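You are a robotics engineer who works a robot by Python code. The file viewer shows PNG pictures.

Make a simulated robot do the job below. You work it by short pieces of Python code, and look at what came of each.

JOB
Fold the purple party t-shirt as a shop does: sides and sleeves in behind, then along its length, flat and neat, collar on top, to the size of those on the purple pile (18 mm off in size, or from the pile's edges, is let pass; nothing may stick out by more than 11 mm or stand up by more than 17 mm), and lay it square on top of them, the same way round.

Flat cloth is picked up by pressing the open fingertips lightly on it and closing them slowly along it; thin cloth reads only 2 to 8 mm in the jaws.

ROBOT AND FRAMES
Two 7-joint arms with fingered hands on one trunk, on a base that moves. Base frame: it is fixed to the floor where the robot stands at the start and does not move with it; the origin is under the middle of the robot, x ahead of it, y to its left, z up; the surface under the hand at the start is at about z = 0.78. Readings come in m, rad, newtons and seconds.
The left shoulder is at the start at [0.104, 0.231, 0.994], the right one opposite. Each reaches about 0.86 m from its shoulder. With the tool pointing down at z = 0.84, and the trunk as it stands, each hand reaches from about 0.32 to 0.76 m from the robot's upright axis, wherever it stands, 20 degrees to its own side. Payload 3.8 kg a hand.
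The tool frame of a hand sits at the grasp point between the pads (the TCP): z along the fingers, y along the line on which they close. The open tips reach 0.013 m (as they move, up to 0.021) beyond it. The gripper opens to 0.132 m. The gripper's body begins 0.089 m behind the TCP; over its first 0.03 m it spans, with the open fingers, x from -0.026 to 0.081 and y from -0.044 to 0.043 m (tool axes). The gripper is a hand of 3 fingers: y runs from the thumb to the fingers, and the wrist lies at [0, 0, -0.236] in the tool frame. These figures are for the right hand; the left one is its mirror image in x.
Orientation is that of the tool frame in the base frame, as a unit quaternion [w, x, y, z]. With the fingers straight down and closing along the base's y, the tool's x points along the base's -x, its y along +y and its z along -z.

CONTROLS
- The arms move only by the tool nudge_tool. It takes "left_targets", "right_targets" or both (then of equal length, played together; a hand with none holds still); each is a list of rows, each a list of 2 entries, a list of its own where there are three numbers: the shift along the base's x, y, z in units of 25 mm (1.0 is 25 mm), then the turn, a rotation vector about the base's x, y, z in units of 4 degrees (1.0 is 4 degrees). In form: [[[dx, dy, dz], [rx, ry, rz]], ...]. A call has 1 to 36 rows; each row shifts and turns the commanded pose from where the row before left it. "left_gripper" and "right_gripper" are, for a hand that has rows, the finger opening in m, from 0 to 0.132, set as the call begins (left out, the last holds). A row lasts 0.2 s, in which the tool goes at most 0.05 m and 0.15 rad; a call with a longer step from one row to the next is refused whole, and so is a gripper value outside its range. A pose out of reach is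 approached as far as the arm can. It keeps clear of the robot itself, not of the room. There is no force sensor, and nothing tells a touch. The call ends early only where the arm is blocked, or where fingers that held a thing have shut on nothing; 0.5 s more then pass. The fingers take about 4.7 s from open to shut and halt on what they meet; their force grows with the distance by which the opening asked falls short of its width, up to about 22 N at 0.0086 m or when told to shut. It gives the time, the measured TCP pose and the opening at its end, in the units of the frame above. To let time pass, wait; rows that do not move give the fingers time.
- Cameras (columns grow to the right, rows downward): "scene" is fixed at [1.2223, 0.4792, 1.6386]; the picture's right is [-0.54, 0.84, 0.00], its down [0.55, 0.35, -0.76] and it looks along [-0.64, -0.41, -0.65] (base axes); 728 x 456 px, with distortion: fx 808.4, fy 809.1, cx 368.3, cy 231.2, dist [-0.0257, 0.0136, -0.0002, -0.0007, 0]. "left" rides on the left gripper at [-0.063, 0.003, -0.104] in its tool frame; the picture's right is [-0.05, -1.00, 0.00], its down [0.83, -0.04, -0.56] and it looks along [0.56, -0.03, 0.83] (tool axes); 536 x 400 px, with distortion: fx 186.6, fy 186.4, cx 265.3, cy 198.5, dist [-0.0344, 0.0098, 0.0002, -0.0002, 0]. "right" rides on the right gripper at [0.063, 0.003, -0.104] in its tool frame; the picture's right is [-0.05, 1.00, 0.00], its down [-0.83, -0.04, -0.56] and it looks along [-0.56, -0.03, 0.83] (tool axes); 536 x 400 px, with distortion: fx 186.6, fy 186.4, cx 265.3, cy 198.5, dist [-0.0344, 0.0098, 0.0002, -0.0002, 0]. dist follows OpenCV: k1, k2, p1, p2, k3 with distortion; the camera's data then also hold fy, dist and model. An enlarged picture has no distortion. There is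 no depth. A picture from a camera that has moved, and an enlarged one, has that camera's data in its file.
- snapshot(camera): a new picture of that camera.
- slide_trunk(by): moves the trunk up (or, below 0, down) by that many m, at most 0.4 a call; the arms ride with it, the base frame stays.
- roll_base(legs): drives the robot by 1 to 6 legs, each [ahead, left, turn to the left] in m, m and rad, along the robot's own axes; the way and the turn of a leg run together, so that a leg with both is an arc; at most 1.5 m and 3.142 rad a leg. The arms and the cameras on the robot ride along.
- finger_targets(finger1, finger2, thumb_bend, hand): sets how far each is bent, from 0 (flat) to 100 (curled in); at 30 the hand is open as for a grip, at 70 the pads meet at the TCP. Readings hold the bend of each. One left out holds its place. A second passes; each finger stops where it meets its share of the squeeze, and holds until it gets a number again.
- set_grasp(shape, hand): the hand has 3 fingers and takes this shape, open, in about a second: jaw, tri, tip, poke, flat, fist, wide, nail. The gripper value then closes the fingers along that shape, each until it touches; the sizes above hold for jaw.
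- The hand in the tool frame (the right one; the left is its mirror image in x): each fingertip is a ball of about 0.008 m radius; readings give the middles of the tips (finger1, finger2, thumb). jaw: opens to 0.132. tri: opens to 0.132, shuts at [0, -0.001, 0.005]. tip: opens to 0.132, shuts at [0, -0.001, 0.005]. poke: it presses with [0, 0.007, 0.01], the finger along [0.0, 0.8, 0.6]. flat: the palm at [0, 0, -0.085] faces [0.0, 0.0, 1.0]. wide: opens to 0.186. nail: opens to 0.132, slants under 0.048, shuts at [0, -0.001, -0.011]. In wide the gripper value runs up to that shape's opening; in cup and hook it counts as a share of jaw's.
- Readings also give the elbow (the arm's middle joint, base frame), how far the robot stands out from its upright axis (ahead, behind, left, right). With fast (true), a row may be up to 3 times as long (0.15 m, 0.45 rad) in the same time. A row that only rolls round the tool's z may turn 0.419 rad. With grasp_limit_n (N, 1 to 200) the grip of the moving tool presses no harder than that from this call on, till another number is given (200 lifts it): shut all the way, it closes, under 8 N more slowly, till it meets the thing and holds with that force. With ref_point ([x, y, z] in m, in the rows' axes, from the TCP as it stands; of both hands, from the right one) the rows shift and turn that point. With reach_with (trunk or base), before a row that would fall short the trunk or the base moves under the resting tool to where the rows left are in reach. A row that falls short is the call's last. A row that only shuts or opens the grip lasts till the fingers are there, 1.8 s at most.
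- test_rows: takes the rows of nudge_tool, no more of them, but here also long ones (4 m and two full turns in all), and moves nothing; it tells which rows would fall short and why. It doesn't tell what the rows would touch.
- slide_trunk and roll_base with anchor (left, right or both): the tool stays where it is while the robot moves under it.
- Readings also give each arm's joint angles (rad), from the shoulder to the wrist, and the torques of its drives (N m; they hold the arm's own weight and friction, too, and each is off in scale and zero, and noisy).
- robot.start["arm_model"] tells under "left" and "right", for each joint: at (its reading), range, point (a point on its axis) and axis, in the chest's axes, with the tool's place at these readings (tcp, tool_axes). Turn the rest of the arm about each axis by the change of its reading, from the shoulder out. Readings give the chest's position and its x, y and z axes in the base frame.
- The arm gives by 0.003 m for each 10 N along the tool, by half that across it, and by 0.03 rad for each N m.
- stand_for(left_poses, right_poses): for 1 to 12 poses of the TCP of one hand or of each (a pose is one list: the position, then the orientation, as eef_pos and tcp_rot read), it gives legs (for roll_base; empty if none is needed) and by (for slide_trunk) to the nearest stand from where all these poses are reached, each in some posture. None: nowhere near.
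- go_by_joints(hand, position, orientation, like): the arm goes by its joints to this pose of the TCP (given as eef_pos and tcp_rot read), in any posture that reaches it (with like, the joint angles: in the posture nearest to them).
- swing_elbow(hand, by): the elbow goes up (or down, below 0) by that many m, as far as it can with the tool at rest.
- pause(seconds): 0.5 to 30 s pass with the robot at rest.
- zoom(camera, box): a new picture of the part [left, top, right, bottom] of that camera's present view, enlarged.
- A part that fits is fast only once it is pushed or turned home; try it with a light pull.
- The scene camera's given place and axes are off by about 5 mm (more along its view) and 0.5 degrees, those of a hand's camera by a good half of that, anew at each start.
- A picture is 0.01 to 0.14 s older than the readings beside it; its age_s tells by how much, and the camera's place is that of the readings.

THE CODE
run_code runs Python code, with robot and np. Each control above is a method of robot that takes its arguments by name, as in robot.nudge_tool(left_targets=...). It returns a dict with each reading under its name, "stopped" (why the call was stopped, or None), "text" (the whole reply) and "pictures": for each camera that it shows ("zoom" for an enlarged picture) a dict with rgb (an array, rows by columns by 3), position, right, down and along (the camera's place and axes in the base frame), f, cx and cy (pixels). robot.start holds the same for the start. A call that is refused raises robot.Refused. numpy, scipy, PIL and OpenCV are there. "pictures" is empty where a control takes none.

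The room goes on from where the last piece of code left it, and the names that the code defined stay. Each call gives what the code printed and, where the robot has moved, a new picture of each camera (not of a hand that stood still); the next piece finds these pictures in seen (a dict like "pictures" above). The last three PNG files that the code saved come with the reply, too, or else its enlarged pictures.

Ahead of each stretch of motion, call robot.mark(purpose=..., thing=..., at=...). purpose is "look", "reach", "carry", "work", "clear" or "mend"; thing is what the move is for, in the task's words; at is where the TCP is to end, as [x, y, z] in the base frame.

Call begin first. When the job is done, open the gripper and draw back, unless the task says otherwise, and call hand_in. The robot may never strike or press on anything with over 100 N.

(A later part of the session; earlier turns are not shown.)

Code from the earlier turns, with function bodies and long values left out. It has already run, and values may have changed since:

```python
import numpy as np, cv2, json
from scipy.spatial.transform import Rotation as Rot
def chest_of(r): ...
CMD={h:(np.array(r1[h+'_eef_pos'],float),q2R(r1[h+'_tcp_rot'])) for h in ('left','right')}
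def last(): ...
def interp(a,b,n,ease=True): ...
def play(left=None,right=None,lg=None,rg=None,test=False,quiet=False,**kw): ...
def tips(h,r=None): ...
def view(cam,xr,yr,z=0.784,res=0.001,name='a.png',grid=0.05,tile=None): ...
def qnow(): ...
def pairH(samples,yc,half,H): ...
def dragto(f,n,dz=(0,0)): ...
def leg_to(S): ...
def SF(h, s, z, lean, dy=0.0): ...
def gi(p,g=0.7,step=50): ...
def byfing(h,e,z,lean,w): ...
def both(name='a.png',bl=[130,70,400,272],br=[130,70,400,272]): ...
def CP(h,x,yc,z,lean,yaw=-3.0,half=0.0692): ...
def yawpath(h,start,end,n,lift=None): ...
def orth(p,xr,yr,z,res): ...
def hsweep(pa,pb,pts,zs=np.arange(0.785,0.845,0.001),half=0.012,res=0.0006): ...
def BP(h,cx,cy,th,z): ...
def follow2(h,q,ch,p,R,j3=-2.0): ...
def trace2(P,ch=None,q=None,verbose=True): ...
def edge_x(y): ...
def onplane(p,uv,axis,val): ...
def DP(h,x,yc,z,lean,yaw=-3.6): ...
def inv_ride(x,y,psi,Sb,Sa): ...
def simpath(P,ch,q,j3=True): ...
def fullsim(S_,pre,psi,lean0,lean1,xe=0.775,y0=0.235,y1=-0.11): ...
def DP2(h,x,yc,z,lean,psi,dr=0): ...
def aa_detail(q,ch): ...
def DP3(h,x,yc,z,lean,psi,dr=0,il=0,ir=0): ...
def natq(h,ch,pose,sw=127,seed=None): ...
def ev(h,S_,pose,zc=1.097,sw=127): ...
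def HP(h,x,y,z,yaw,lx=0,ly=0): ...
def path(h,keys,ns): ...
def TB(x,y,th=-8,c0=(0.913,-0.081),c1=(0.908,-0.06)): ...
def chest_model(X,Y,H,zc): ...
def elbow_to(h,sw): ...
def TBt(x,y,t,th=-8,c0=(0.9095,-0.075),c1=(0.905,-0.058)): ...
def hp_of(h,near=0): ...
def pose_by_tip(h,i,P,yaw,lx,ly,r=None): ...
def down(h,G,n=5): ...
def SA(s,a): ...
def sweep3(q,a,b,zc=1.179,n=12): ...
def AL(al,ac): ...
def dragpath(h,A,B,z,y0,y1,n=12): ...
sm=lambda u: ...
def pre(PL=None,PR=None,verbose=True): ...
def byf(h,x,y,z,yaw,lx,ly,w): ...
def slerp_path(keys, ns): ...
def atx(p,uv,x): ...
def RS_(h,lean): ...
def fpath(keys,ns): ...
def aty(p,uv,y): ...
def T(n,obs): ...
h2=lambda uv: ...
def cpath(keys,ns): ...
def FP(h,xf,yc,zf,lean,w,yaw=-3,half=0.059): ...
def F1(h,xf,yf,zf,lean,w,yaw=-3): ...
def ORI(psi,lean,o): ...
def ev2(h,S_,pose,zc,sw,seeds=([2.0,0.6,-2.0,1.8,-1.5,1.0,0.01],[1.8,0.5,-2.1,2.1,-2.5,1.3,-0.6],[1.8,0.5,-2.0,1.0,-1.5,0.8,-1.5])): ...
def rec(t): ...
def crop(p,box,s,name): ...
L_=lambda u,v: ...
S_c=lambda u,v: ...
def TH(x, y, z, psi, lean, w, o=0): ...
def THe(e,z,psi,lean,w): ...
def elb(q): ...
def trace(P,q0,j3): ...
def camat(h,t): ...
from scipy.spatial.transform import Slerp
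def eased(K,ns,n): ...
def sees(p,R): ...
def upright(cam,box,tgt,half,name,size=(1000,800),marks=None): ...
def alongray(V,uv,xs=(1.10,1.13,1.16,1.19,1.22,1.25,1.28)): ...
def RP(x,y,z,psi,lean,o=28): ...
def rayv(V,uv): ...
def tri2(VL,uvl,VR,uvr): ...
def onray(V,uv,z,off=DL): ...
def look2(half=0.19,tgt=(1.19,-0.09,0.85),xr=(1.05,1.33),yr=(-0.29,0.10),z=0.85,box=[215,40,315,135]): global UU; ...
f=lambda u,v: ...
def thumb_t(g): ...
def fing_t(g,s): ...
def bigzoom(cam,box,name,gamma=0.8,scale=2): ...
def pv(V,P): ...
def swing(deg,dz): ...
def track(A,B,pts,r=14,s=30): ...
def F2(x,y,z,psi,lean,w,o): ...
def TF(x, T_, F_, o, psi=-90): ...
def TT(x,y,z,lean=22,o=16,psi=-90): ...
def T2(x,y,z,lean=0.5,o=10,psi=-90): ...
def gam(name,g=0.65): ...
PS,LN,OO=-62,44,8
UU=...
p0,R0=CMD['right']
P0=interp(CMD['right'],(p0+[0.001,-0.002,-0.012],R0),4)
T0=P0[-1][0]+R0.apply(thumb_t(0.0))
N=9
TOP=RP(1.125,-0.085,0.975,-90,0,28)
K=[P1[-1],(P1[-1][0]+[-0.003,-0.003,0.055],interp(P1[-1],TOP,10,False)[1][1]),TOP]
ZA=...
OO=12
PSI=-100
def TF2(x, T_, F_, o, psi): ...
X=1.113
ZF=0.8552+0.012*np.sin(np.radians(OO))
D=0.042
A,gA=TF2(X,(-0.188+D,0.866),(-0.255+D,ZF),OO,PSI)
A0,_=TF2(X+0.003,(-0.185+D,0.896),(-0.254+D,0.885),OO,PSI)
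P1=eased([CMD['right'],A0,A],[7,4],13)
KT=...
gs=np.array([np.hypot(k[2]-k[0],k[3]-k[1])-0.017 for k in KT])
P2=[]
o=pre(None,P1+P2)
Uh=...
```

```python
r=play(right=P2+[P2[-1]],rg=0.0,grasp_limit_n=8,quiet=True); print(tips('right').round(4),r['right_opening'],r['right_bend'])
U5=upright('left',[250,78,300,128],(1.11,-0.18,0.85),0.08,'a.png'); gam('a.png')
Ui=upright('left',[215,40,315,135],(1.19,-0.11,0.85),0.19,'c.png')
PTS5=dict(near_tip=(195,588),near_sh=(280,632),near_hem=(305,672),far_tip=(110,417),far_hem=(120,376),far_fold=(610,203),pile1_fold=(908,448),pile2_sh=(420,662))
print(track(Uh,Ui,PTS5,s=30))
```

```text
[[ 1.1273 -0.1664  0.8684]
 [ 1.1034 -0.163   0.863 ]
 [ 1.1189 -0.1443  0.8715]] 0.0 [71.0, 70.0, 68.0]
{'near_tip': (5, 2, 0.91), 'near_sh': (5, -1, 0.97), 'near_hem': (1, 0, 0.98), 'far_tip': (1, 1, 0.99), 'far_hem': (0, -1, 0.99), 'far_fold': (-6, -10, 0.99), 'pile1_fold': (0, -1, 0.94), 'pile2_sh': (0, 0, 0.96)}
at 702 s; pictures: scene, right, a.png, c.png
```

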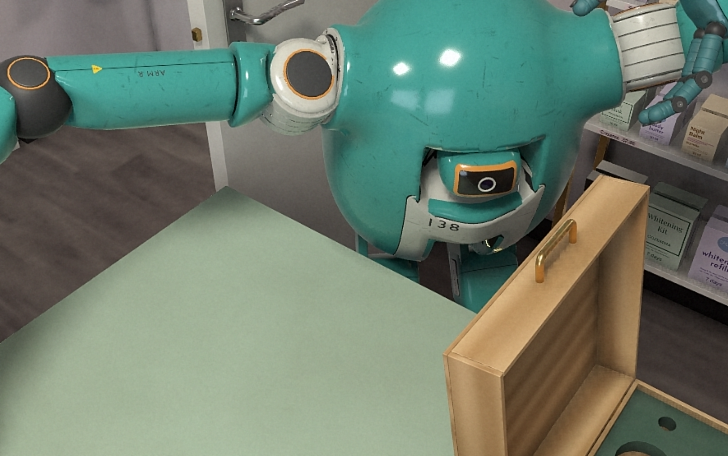

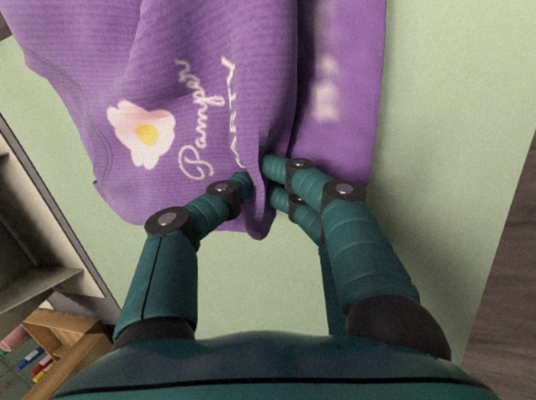

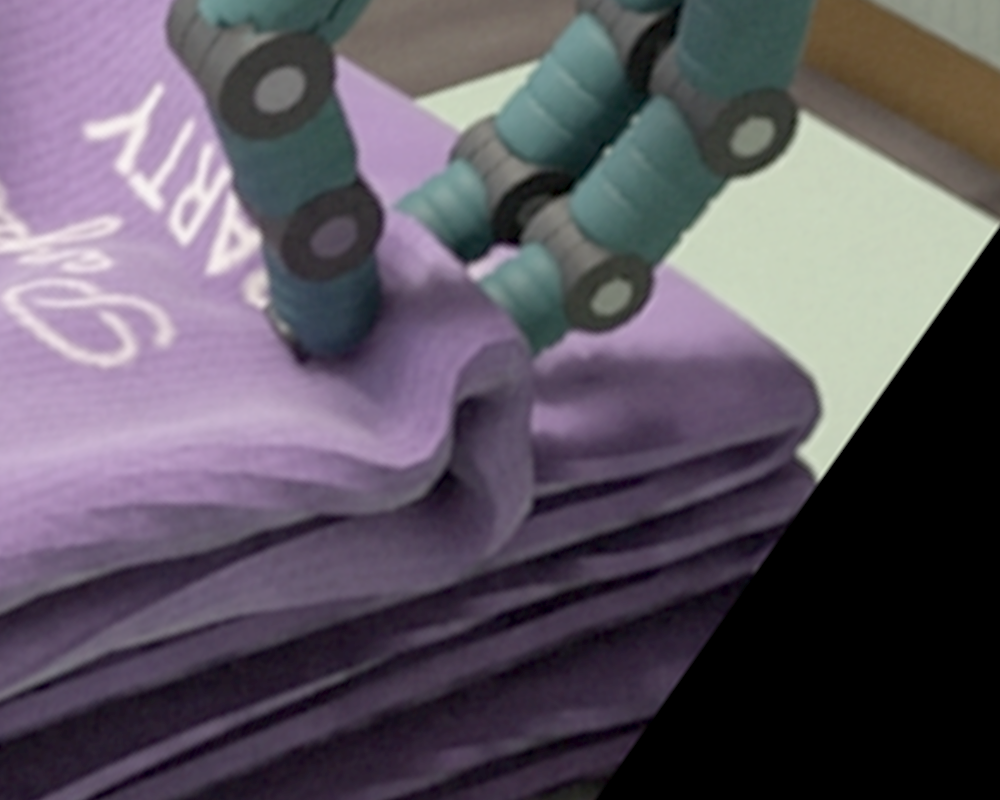

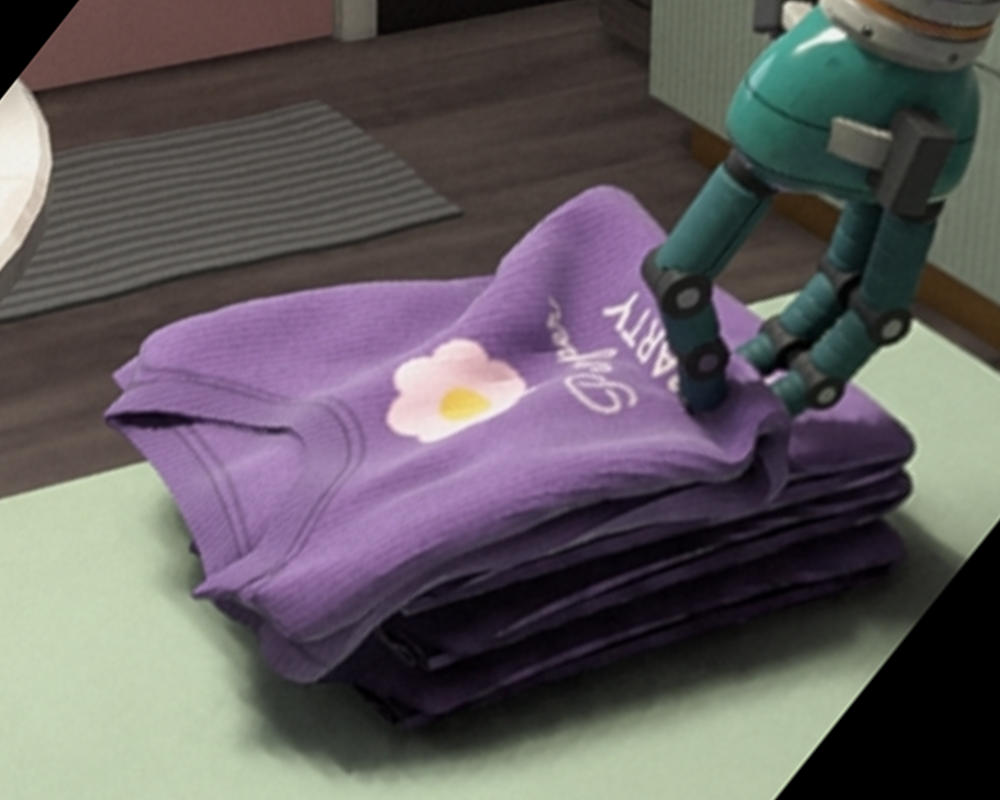

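```python
ch=chest_of(last())
pB,RB=CMD['right']
def pullB(u,dz=0.0): return (pB+np.array([0.016,-0.056,0])*u+[0,0,dz],Rot.from_euler('z',8*u,degrees=True)*RB)
P1=interp(CMD['right'],pullB(0.55,0.001),9)
o=pre(None,P1+interp(P1[-1],pullB(1.1,0.001),9))
if o['ok']:
    robot.mark(purpose='mend',thing='purple party t-shirt, draw it back square on the pile',at=pullB(1)[0].round(3).tolist())
    r=play(right=P1,quiet=True); print(r['right_opening'],r['right_bend'])
    UU=upright('left',[215,40,315,135],(1.19,-0.11,0.85),0.19,'c.png')
    view('right',(1.05,1.33),(-0.29,0.10),z=0.858,res=0.0004,name='a.png')
```

```text
step [0.004 0.011] every row is in reach 
  {'L': (0.127, 'lid18@0'), 'R': (0.093, 'pile16@0'), 'body': 0.13, 'aa': 0.321, 'em': {'left': 0, 'right': 0}, 'j7': 1.59} [84, 116] 
  [ 2.64  1.82 -1.32  2.33 -0.69  0.74 -0.78] [ 1.27  1.69 -1.23  0.64 -0.88  1.23 -1.59]
0.0 [71.0, 70.0, 68.0]
at 705 s; pictures: scene, right, c.png, a.png
```

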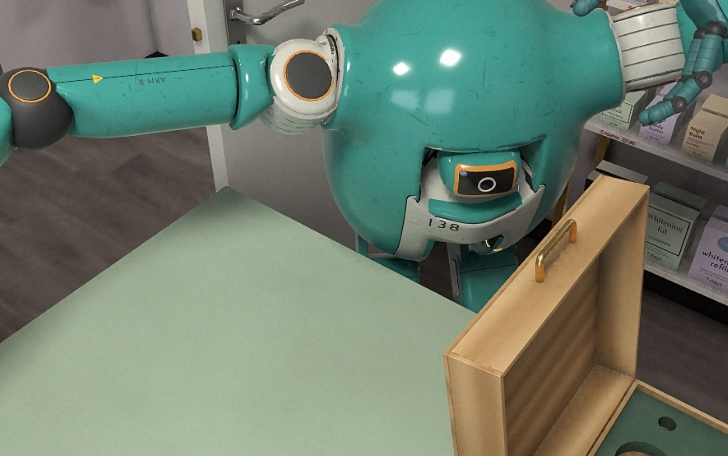

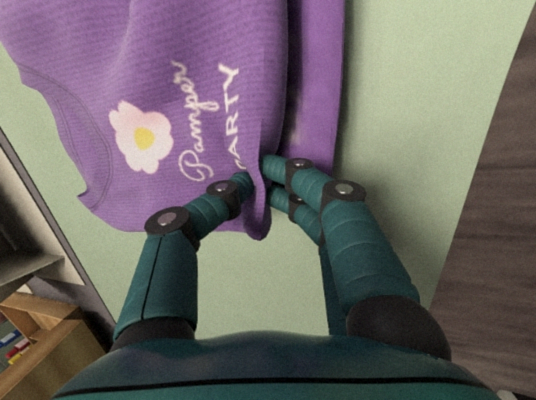

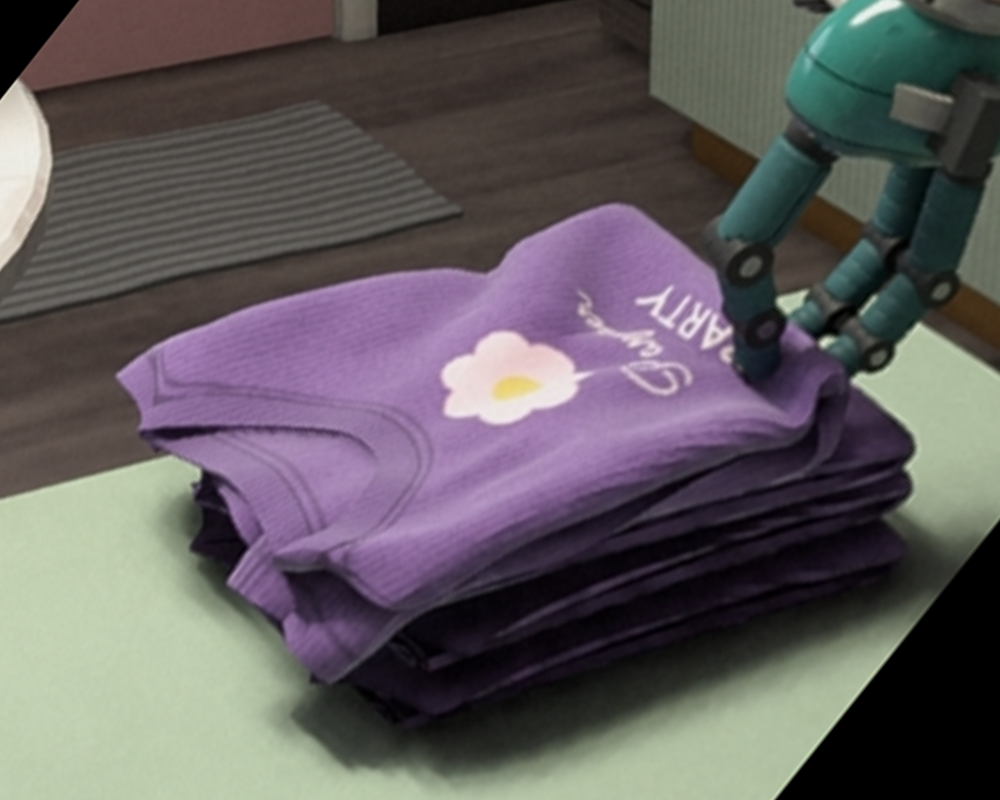

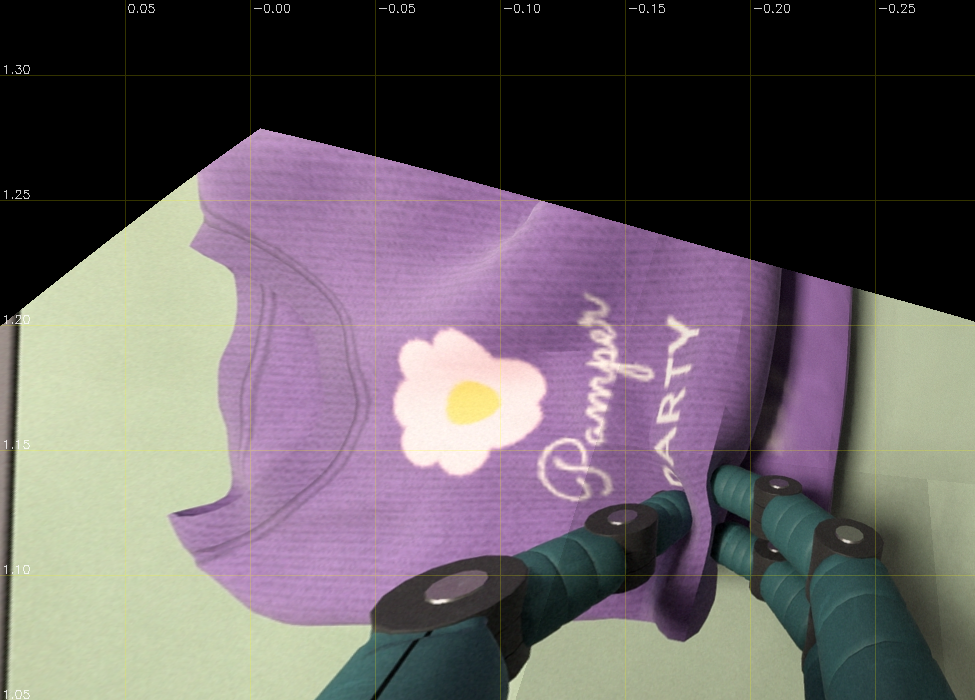

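```python
Uj=UU
def pullC(d,dz=0.001): return (pB+np.array([0.0088+0.28*d,-0.0308-d,dz]),Rot.from_euler('z',4.4+60*d,degrees=True)*RB)
P1=interp(CMD['right'],pullC(0.014),6)
r=play(right=P1,quiet=True); print(r['right_opening'],r['right_bend'])
UU=upright('left',[215,40,315,135],(1.19,-0.11,0.85),0.19,'c.png')
PTS6=dict(near_tip=(280,560),near_sh=(392,603),near_hem=(325,672),near_flap=(233,580),far_tip=(143,432),far_hem=(122,376),far_fold=(615,210),pile1_fold=(908,448),pile2_sh=(420,662))
print(track(Uj,UU,PTS6,s=55))
U5=upright('left',[255,80,305,130],(1.11,-0.20,0.85),0.08,'a.png'); gam('a.png')
```

```text
0.0 [71.0, 70.0, 68.0]
{'near_tip': (46, -14, 0.92), 'near_sh': (53, -12, 0.97), 'near_hem': (36, -18, 0.82), 'near_flap': (33, -19, 0.89), 'far_tip': (27, 2, 0.88), 'far_hem': (10, -2, 0.98), 'far_fold': (-1, -2, 0.99), 'pile1_fold': (0, 0, 0.99), 'pile2_sh': (1, 0, 0.92)}
at 711 s; pictures: scene, right, c.png, a.png
```

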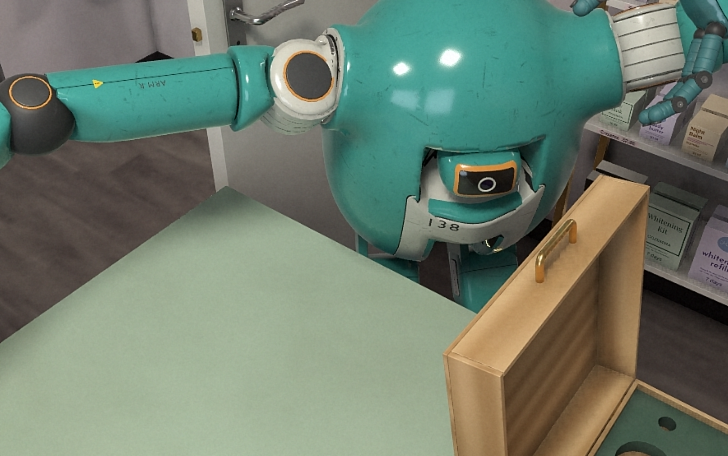

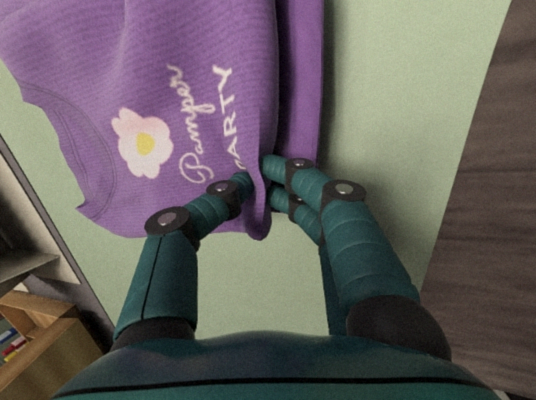

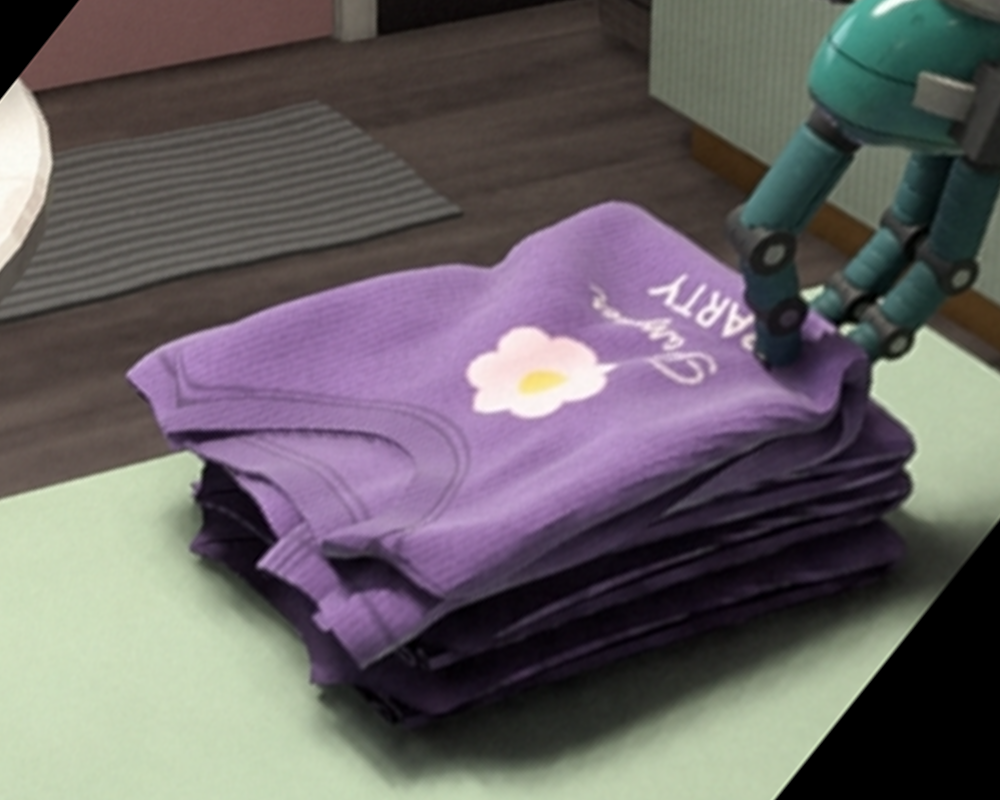

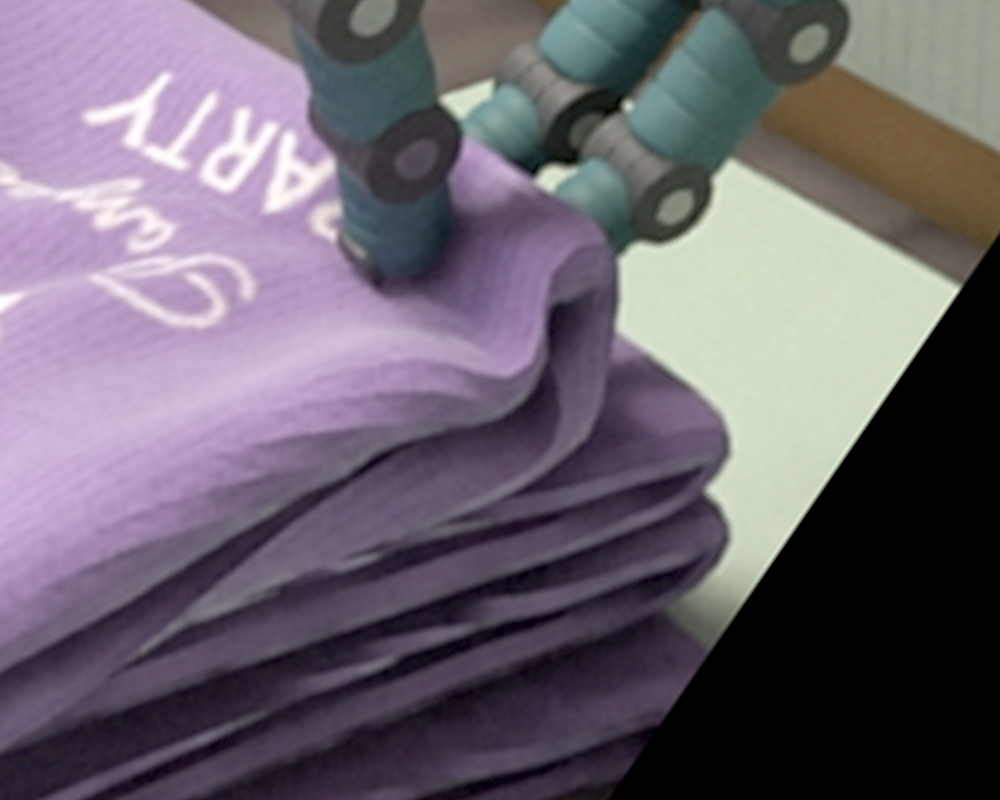

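```python
ch=chest_of(last())
p0,R0=CMD['right']
P0=interp(CMD['right'],(p0+[0.005,-0.011,0],R0),5)
T0=P0[-1][0]+R0.apply(thumb_t(0.002))
R1=ORI(-92,-8,16); S=Slerp([0,1],Rot.concatenate([R0,R1]))
P1=[]; N=9
for i in range(1,N+1):
    g=min(0.05,0.002+0.028*0.2*i); u=i/N
    R=S([u])[0]; Tt=T0+np.array([0.0,0.004*u,0.022*u**1.4]); P1.append((Tt-R.apply(thumb_t(g)),R))
print([round(float((p+R.apply(fing_t(min(0.05,0.002+0.0056*(i+1)),-1)))[2]),3) for i,(p,R) in enumerate(P1)])
TOP=RP(1.125,-0.115,0.97,-90,0,28)
K=[P1[-1],(P1[-1][0]+[0.0,0.012,0.035],ORI(-90,-3,20)),TOP]
P2=eased(K,[3,8],12)
o=pre(None,P0+P1+P2)
if o['ok']:
    r=play(right=P0,quiet=True)
    robot.mark(purpose='clear',thing='purple party t-shirt',at=P1[-1][0].round(3).tolist())
    r=play(right=P1,rg=0.05,quiet=True)
    robot.mark(purpose='reach',thing='purple party t-shirt, fold end',at=TOP[0].tolist())
    r=play(right=P2,rg=0.125,quiet=True)
    look2(tgt=(1.19,-0.11,0.85),z=0.858)
    ZA=bigzoom('right',[140,25,410,240],'b.png')
```

```text
[0.863, 0.864, 0.865, 0.867, 0.869, 0.871, 0.874, 0.877, 0.88]
step [0.021 0.044] every row is in reach 
  {'L': (0.127, 'lid18@0'), 'R': (0.094, 'pile16@0'), 'body': 0.13, 'aa': 0.32, 'em': {'left': 0, 'right': 0}, 'j7': 1.48} [84, 102] 
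  [ 2.64  1.82 -1.32  2.33 -0.69  0.74 -0.78] [ 1.47  1.86 -1.09  1.37 -1.61  1.18 -0.85]
at 720 s; pictures: scene, right, a.png, c.png, b.png
```

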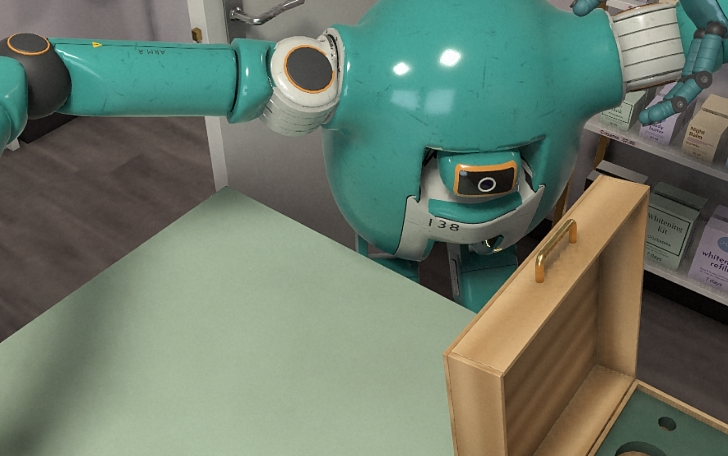

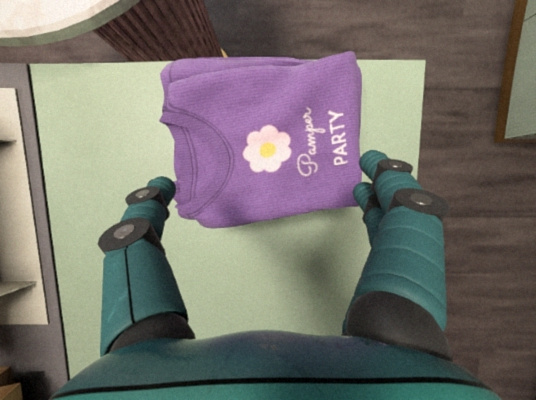

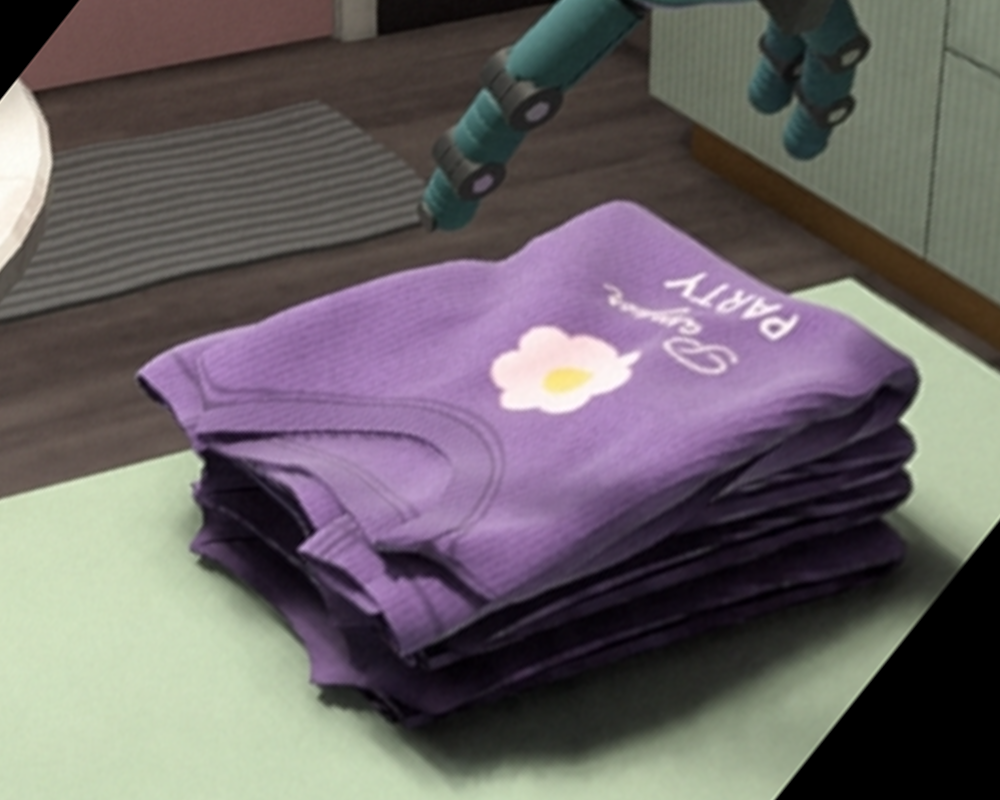

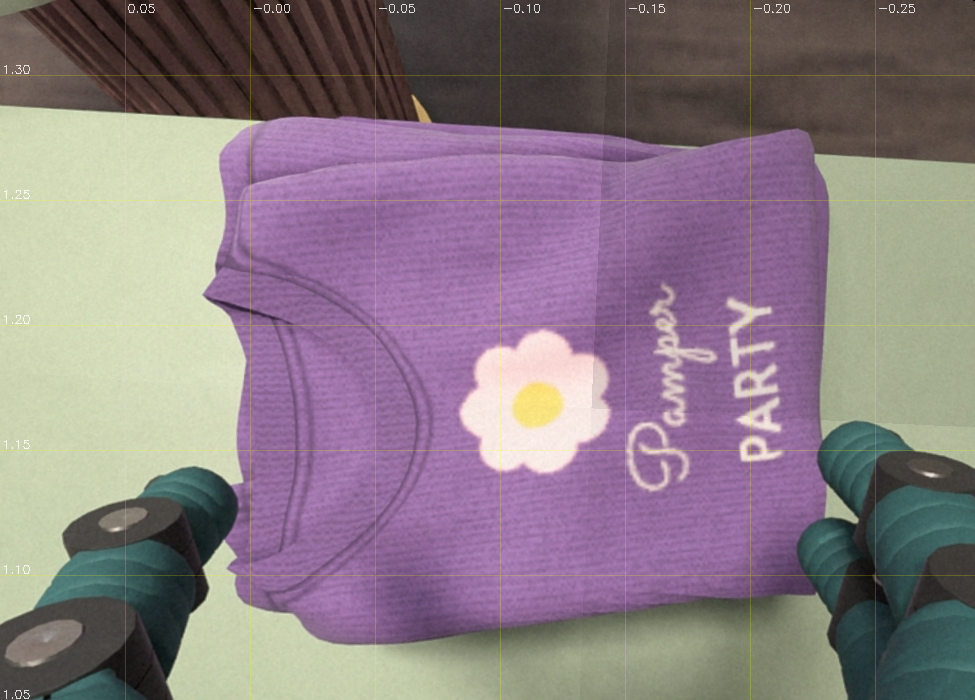

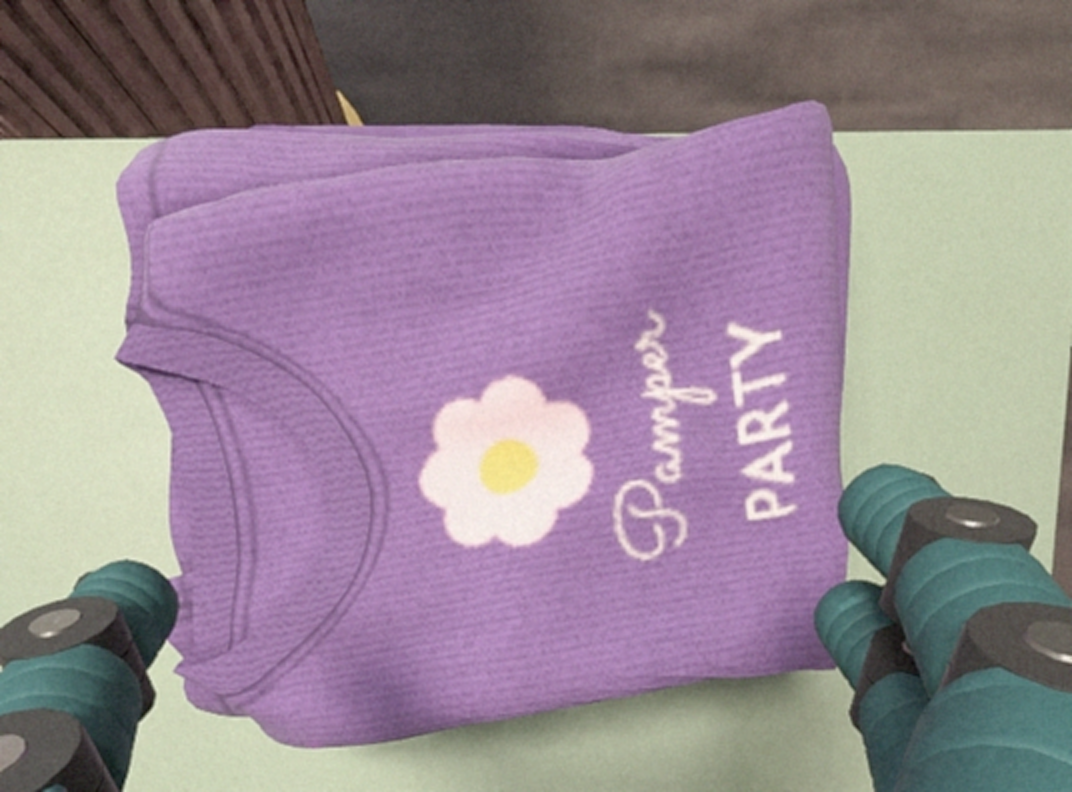

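```python
for n,a,b in [('near collar tip',(374,545),(175,668)),('near seam end',(440,552),(222,708)),('near shoulder',(495,600),(285,742)),('near hem corner',(402,656),(190,700)),('near flap inner',(300,550),(168,585)),
  ('far collar tip',(197,440),(117,357)),('far shoulder',(195,345),(150,222)),('far hem corner',(138,374),(118,180)),
  ('flower c',(565,380),(508,466)),('PARTY P',(762,333),(750,515)),('Y',(666,278),(730,327)),('r',(607,287),(648,313)),
  ('near fold',(916,380),(840,662)),('far fold top',(620,202),(812,103)),('ridge kink',(505,260),(640,152))]:
    print(n,tri2(UU,a,ZA,b))
for uv in [(835,160),(838,250),(838,350),(840,450),(846,560)]: print('fold',onray(ZA,uv,0.862,0))
for uv in [(200,130),(350,135),(500,140),(600,148)]: print('lower far edge',onray(ZA,uv,0.852,0))
for uv in [(260,126),(400,125),(590,128),(848,180),(850,220),(846,350)]: print('box',onray(ZA,uv,0.834,0))
U5=upright('left',[232,82,297,130],(1.10,-0.11,0.845),0.14,'a.png',size=(1300,700)); gam('a.png')
U6=upright('left',[230,75,270,115],(1.105,-0.005,0.845),0.06,'b.png'); gam('b.png')
```

```text
near collar tip (array([1.105, 0.009, 0.86 ]), 0.0019)
near seam end (array([ 1.09 , -0.007,  0.86 ]), 0.0014)
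near shoulder (array([ 1.074, -0.021,  0.845]), 0.0036)
near hem corner (array([1.086, 0.016, 0.831]), 0.0029)
near flap inner (array([1.136, 0.019, 0.845]), 0.0039)
far collar tip (array([1.214, 0.021, 0.854]), 0.0005)
far shoulder (array([ 1.252, -0.001,  0.869]), 0.0028)
far hem corner (array([1.274, 0.015, 0.853]), 0.001)
flower c (array([ 1.169, -0.113,  0.86 ]), 0.0018)
PARTY P (array([ 1.148, -0.191,  0.868]), 0.0026)
Y (array([ 1.207, -0.187,  0.868]), 0.001)
r (array([ 1.212, -0.162,  0.869]), 0.0005)
near fold (array([ 1.096, -0.224,  0.861]), 0.0022)
far fold top (array([ 1.271, -0.212,  0.871]), 0.0019)
ridge kink (array([ 1.272, -0.159,  0.856]), 0.006)
fold [ 1.258 -0.225  0.862]
fold [ 1.23  -0.225  0.862]
fold [ 1.199 -0.225  0.862]
fold [ 1.167 -0.226  0.862]
fold [ 1.13  -0.228  0.862]
lower far edge [ 1.287 -0.015  0.852]
lower far edge [ 1.282 -0.067  0.852]
lower far edge [ 1.277 -0.118  0.852]
lower far edge [ 1.272 -0.151  0.852]
box [ 1.299 -0.03   0.834]
box [ 1.296 -0.082  0.834]
box [ 1.29  -0.15   0.834]
box [ 1.266 -0.242  0.834]
box [ 1.252 -0.243  0.834]
box [ 1.207 -0.241  0.834]
at 720 s; pictures: a.png, b.png
```

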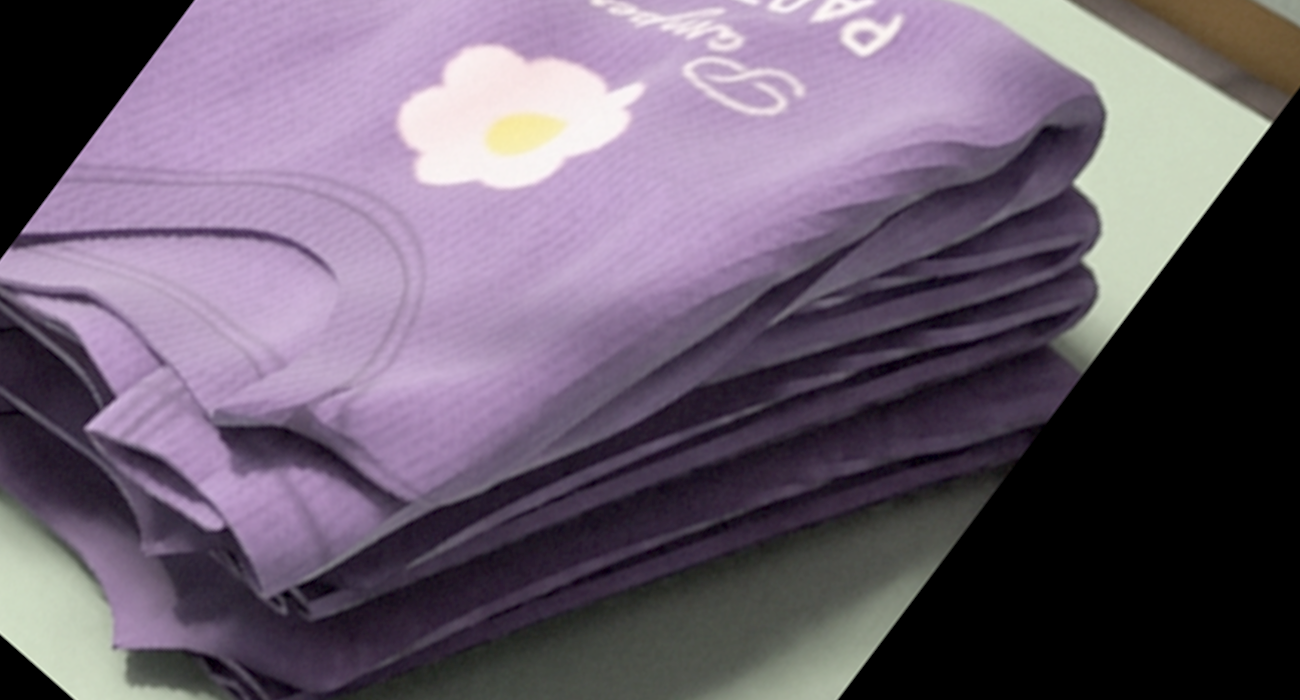

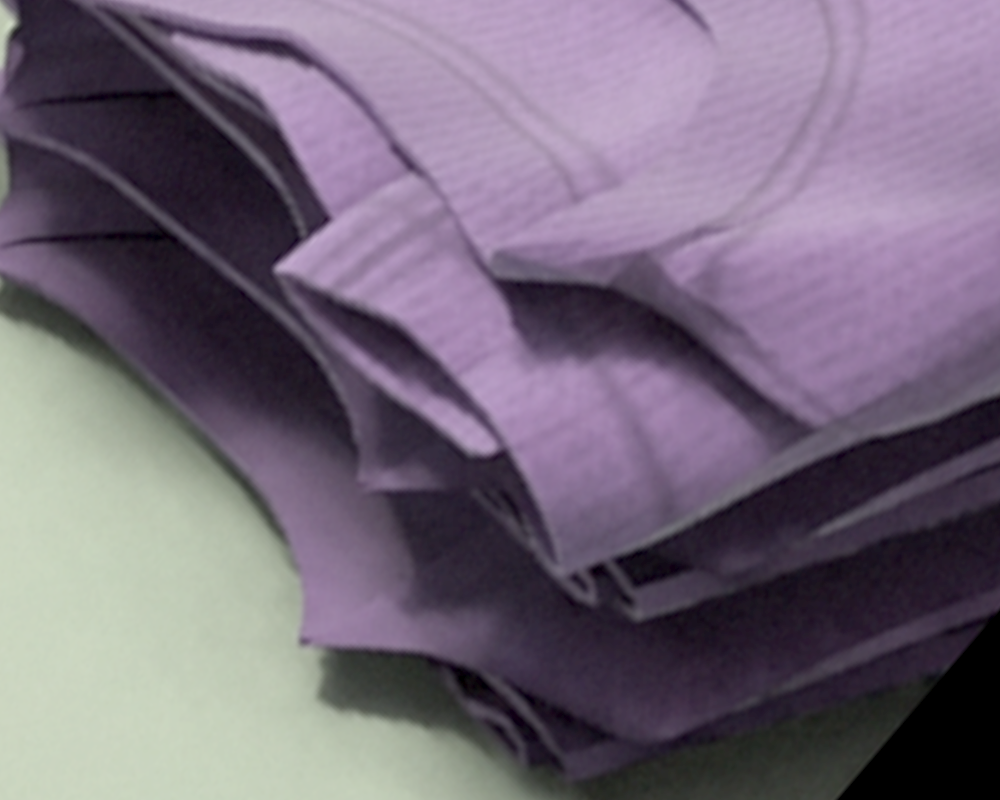

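```python
ch=chest_of(last())
for x in (1.20,1.215):
  for psi,ln,oo in [(-90,-10,30),(-90,-10,36),(-90,-20,36),(-100,-15,28),(-100,-15,33),(-105,-25,26),(-105,-25,31),(-110,-30,26)]:
    R=ORI(psi,ln,oo); out=[]
    for pos in [(x,-0.225,0.868),(x+0.008,-0.255,0.87)]:
        P=eased([CMD['right'],(np.array(pos)+[-0.01,0.01,0.04],R),(np.array(pos),R)],[7,3],12)
        q,i=simpath({'right':P},ch,qnow(),False); out.append((round(i['em']['right'],3),float(q['right'][3].round(2)),float(q['right'][5].round(2)),float(q['right'][6].round(2)),i['R'][0]))
    print(x,psi,ln,oo,'dz fingers',round(0.024*R.apply([1,0,0])[2],4),out)
```

```text
1.2 -90 -10 30 dz fingers 0.0118 [(0, 0.71, 0.85, -1.53, 0.079), (0, 0.44, 0.96, -1.72, 0.086)]
1.2 -90 -10 36 dz fingers 0.0139 [(0, 0.92, 0.62, -1.44, 0.073), (0, 0.76, 0.68, -1.62, 0.08)]
1.2 -90 -20 36 dz fingers 0.0133 [(0, 0.82, 0.64, -1.71, 0.07), (0, 0.6, 0.77, -1.84, 0.081)]
1.2 -100 -15 28 dz fingers 0.0109 [(0, 0.72, 0.85, -1.32, 0.079), (0, 0.47, 0.95, -1.51, 0.085)]
1.2 -100 -15 33 dz fingers 0.0126 [(0, 0.91, 0.66, -1.2, 0.074), (0, 0.74, 0.72, -1.38, 0.08)]
1.2 -105 -25 26 dz fingers 0.0095 [(0, 0.68, 0.82, -1.38, 0.076), (0, 0.33, 0.99, -1.56, 0.085)]
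1.2 -105 -25 31 dz fingers 0.0112 [(0, 0.88, 0.61, -1.29, 0.071), (0, 0.69, 0.71, -1.45, 0.08)]
1.2 -110 -30 26 dz fingers 0.0091 [(0, 0.78, 0.7, -1.32, 0.072), (0, 0.53, 0.84, -1.46, 0.082)]
1.215 -90 -10 30 dz fingers 0.0118 [(0, 0.49, 0.95, -1.62, 0.079), (0.024, 0.33, 1.08, -1.73, 0.083)]
1.215 -90 -10 36 dz fingers 0.0139 [(0, 0.78, 0.69, -1.5, 0.073), (0, 0.56, 0.78, -1.68, 0.08)]
1.215 -90 -20 36 dz fingers 0.0133 [(0, 0.65, 0.74, -1.72, 0.07), (0.001, 0.22, 0.96, -1.92, 0.081)]
1.215 -100 -15 28 dz fingers 0.0109 [(0, 0.51, 0.94, -1.42, 0.079), (0.061, 0.03, 1.11, -1.7, 0.081)]
1.215 -100 -15 33 dz fingers 0.0126 [(0, 0.76, 0.73, -1.27, 0.074), (0, 0.53, 0.82, -1.46, 0.08)]
1.215 -105 -25 26 dz fingers 0.0095 [(0, 0.43, 0.94, -1.45, 0.076), (0.044, 0.42, 1.07, -1.43, 0.075)]
1.215 -105 -25 31 dz fingers 0.0112 [(0, 0.72, 0.7, -1.33, 0.071), (0, 0.45, 0.83, -1.5, 0.08)]
1.215 -110 -30 26 dz fingers 0.0091 [(0, 0.59, 0.8, -1.35, 0.072), (0.045, 0.03, 1.09, -1.62, 0.071)]
at 720 s; pictures: none, as the robot has not moved
```

```python
ch=chest_of(last())
OO=34; PSI=-96; X=1.207
def TF3(T_,F_):
    (p,R),g=TF(X,T_,F_,OO); Rz=Rot.from_euler('z',PSI+90,degrees=True); c=np.array([X,-0.215,0]); return (c+Rz.apply(p-c),Rz*R),g
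ZF=0.8555+0.012*np.sin(np.radians(OO))
A,gA=TF3((-0.194,0.864),(-0.256,ZF))
A0,_=TF3((-0.19,0.897),(-0.254,0.89))
P1=eased([CMD['right'],(A0[0]+[-0.006,0,0],A0[1]),A],[8,4],16)
KT=np.array([[-0.194,0.864,-0.256,ZF],[-0.194,0.861,-0.236,ZF],[-0.194,0.861,-0.229,ZF+0.002],[-0.194,0.863,-0.221,ZF+0.006],[-0.196,0.869,-0.216,ZF+0.007]])
gs=np.array([np.hypot(k[2]-k[0],k[3]-k[1])-0.017 for k in KT]); print(gs)
P2=[]
for i in range(1,10):
    g=max(gs[-1],gA-0.028*(0.2*i+0.1)); k=[np.interp(-g,-gs,KT[:,j]) for j in range(4)]; P2.append(TF3(k[:2],k[2:])[0])
o=pre(None,P1+P2+interp(P2[-1],(P2[-1][0]+[0.003,-0.05,0.001],P2[-1][1]),8)); print(P2[-1][0])
if o['ok']:
    robot.mark(purpose='reach',thing='purple party t-shirt, fold edge',at=P2[-1][0].round(3).tolist())
    Uh=UU
    r=play(right=P1,rg=gA,quiet=True); print(tips('right').round(4),r['right_opening'])
    U5=upright('left',[250,65,305,120],(1.19,-0.21,0.86),0.09,'a.png'); gam('a.png')
    ZB=bigzoom('right',[170,90,390,270],'b.png')
```

```text
[0.04502583 0.02501744 0.01814692 0.01049813 0.00300111]
step [0.022 0.144] every row is in reach 
  {'L': (0.127, 'lid18@0'), 'R': (0.073, 'pile16@17'), 'body': 0.129, 'aa': 0.32, 'em': {'left': 0, 'right': 0}, 'j7': 1.22} [84, 117] 
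  [ 2.64  1.81 -1.32  2.33 -0.69  0.74 -0.78] [ 1.21  1.7  -1.19  0.82 -1.36  0.79 -1.22]
[ 1.20566762 -0.20627805  0.87242638]
[[ 1.2123 -0.2553  0.8681]
 [ 1.1933 -0.2527  0.8549]
 [ 1.2089 -0.1924  0.8641]] 0.0451
at 724 s; pictures: scene, right, a.png, b.png
```

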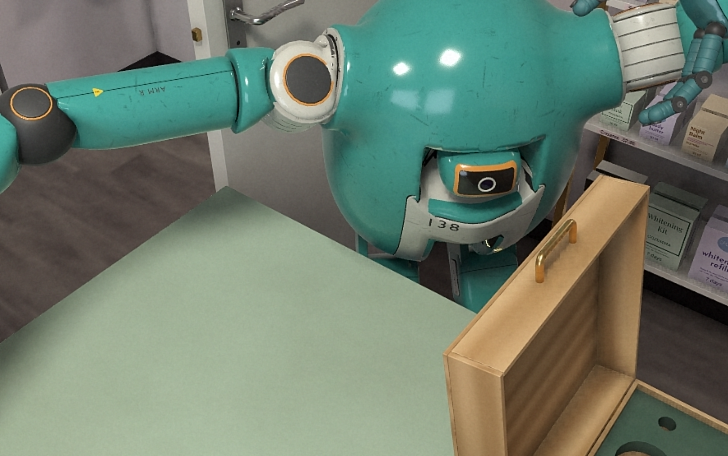

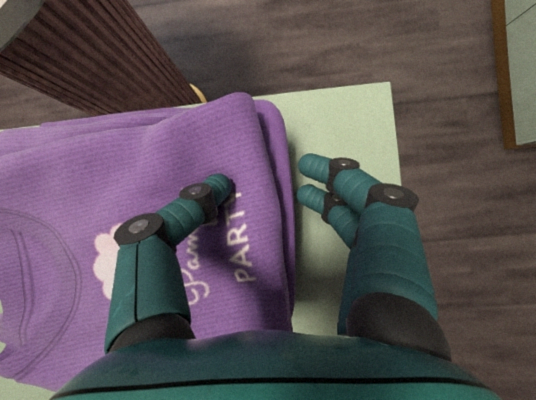

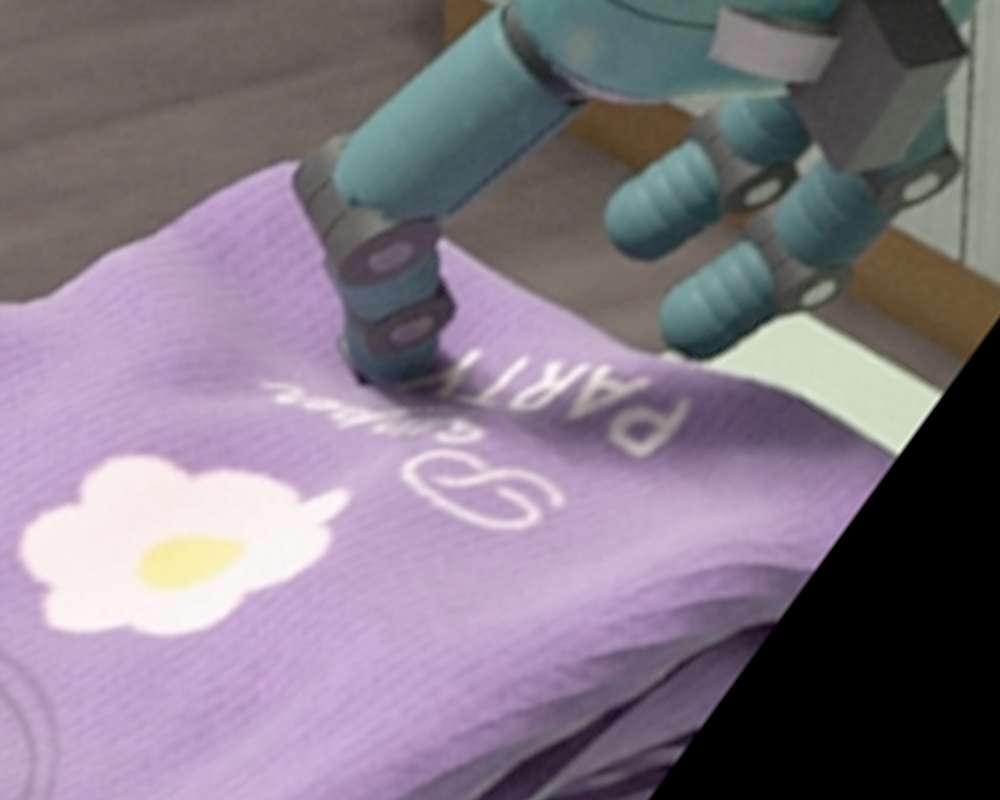

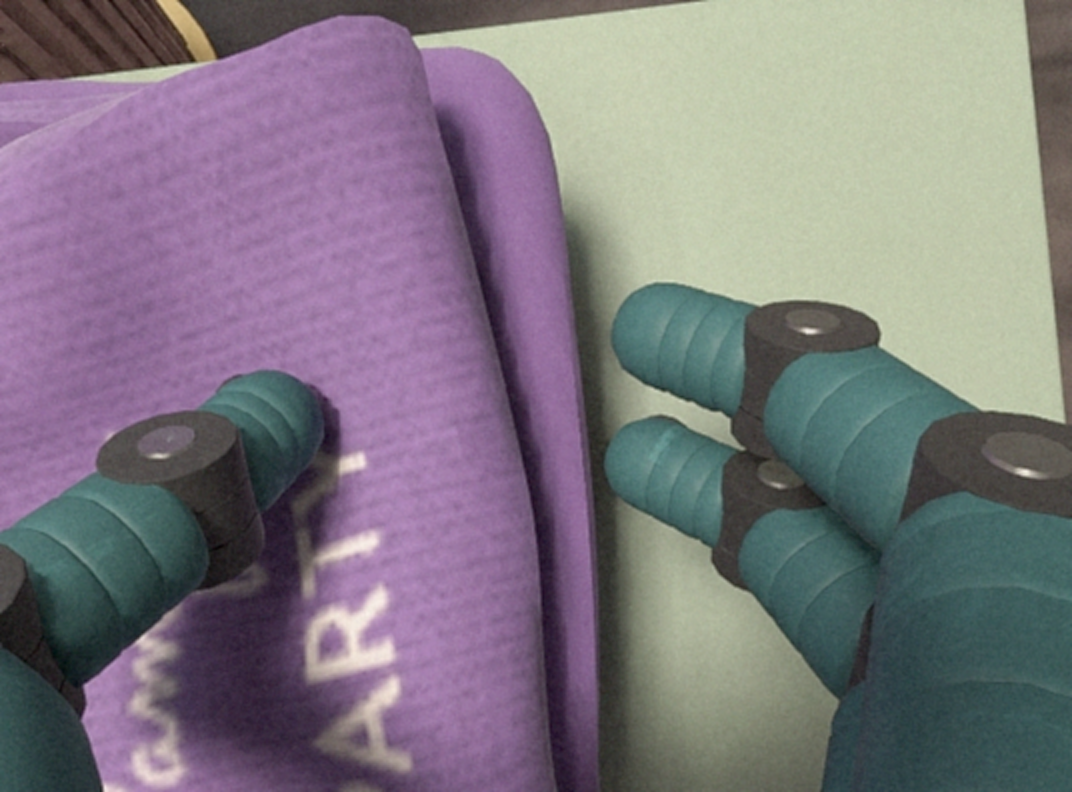

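```python
r=play(right=P2+[P2[-1]],rg=0.0,grasp_limit_n=8,quiet=True); print(tips('right').round(4),r['right_opening'],r['right_bend'])
Ui=upright('left',[215,40,315,135],(1.19,-0.11,0.85),0.19,'c.png')
PTS7=dict(near_tip=(378,546),near_sh=(490,597),near_hem=(403,650),near_flap=(304,549),far_tip=(200,440),far_hem=(142,375),near_fold=(912,380),pile1_fold=(908,440),pile2_sh=(420,662))
print(track(Uh,Ui,PTS7,s=30))
ZB=bigzoom('right',[170,90,390,270],'b.png')
```

```text
[[ 1.2185 -0.2123  0.8756]
 [ 1.1982 -0.2132  0.8615]
 [ 1.2097 -0.1967  0.8686]] 0.0 [70.0, 69.0, 70.0]
{'near_tip': (0, 0, 0.98), 'near_sh': (2, -2, 0.98), 'near_hem': (0, 0, 0.99), 'near_flap': (0, 0, 1.0), 'far_tip': (0, 0, 0.99), 'far_hem': (0, 0, 0.99), 'near_fold': (-5, -11, 0.99), 'pile1_fold': (1, 1, 0.99), 'pile2_sh': (1, 0, 0.97)}
at 731 s; pictures: scene, right, c.png, b.png
```

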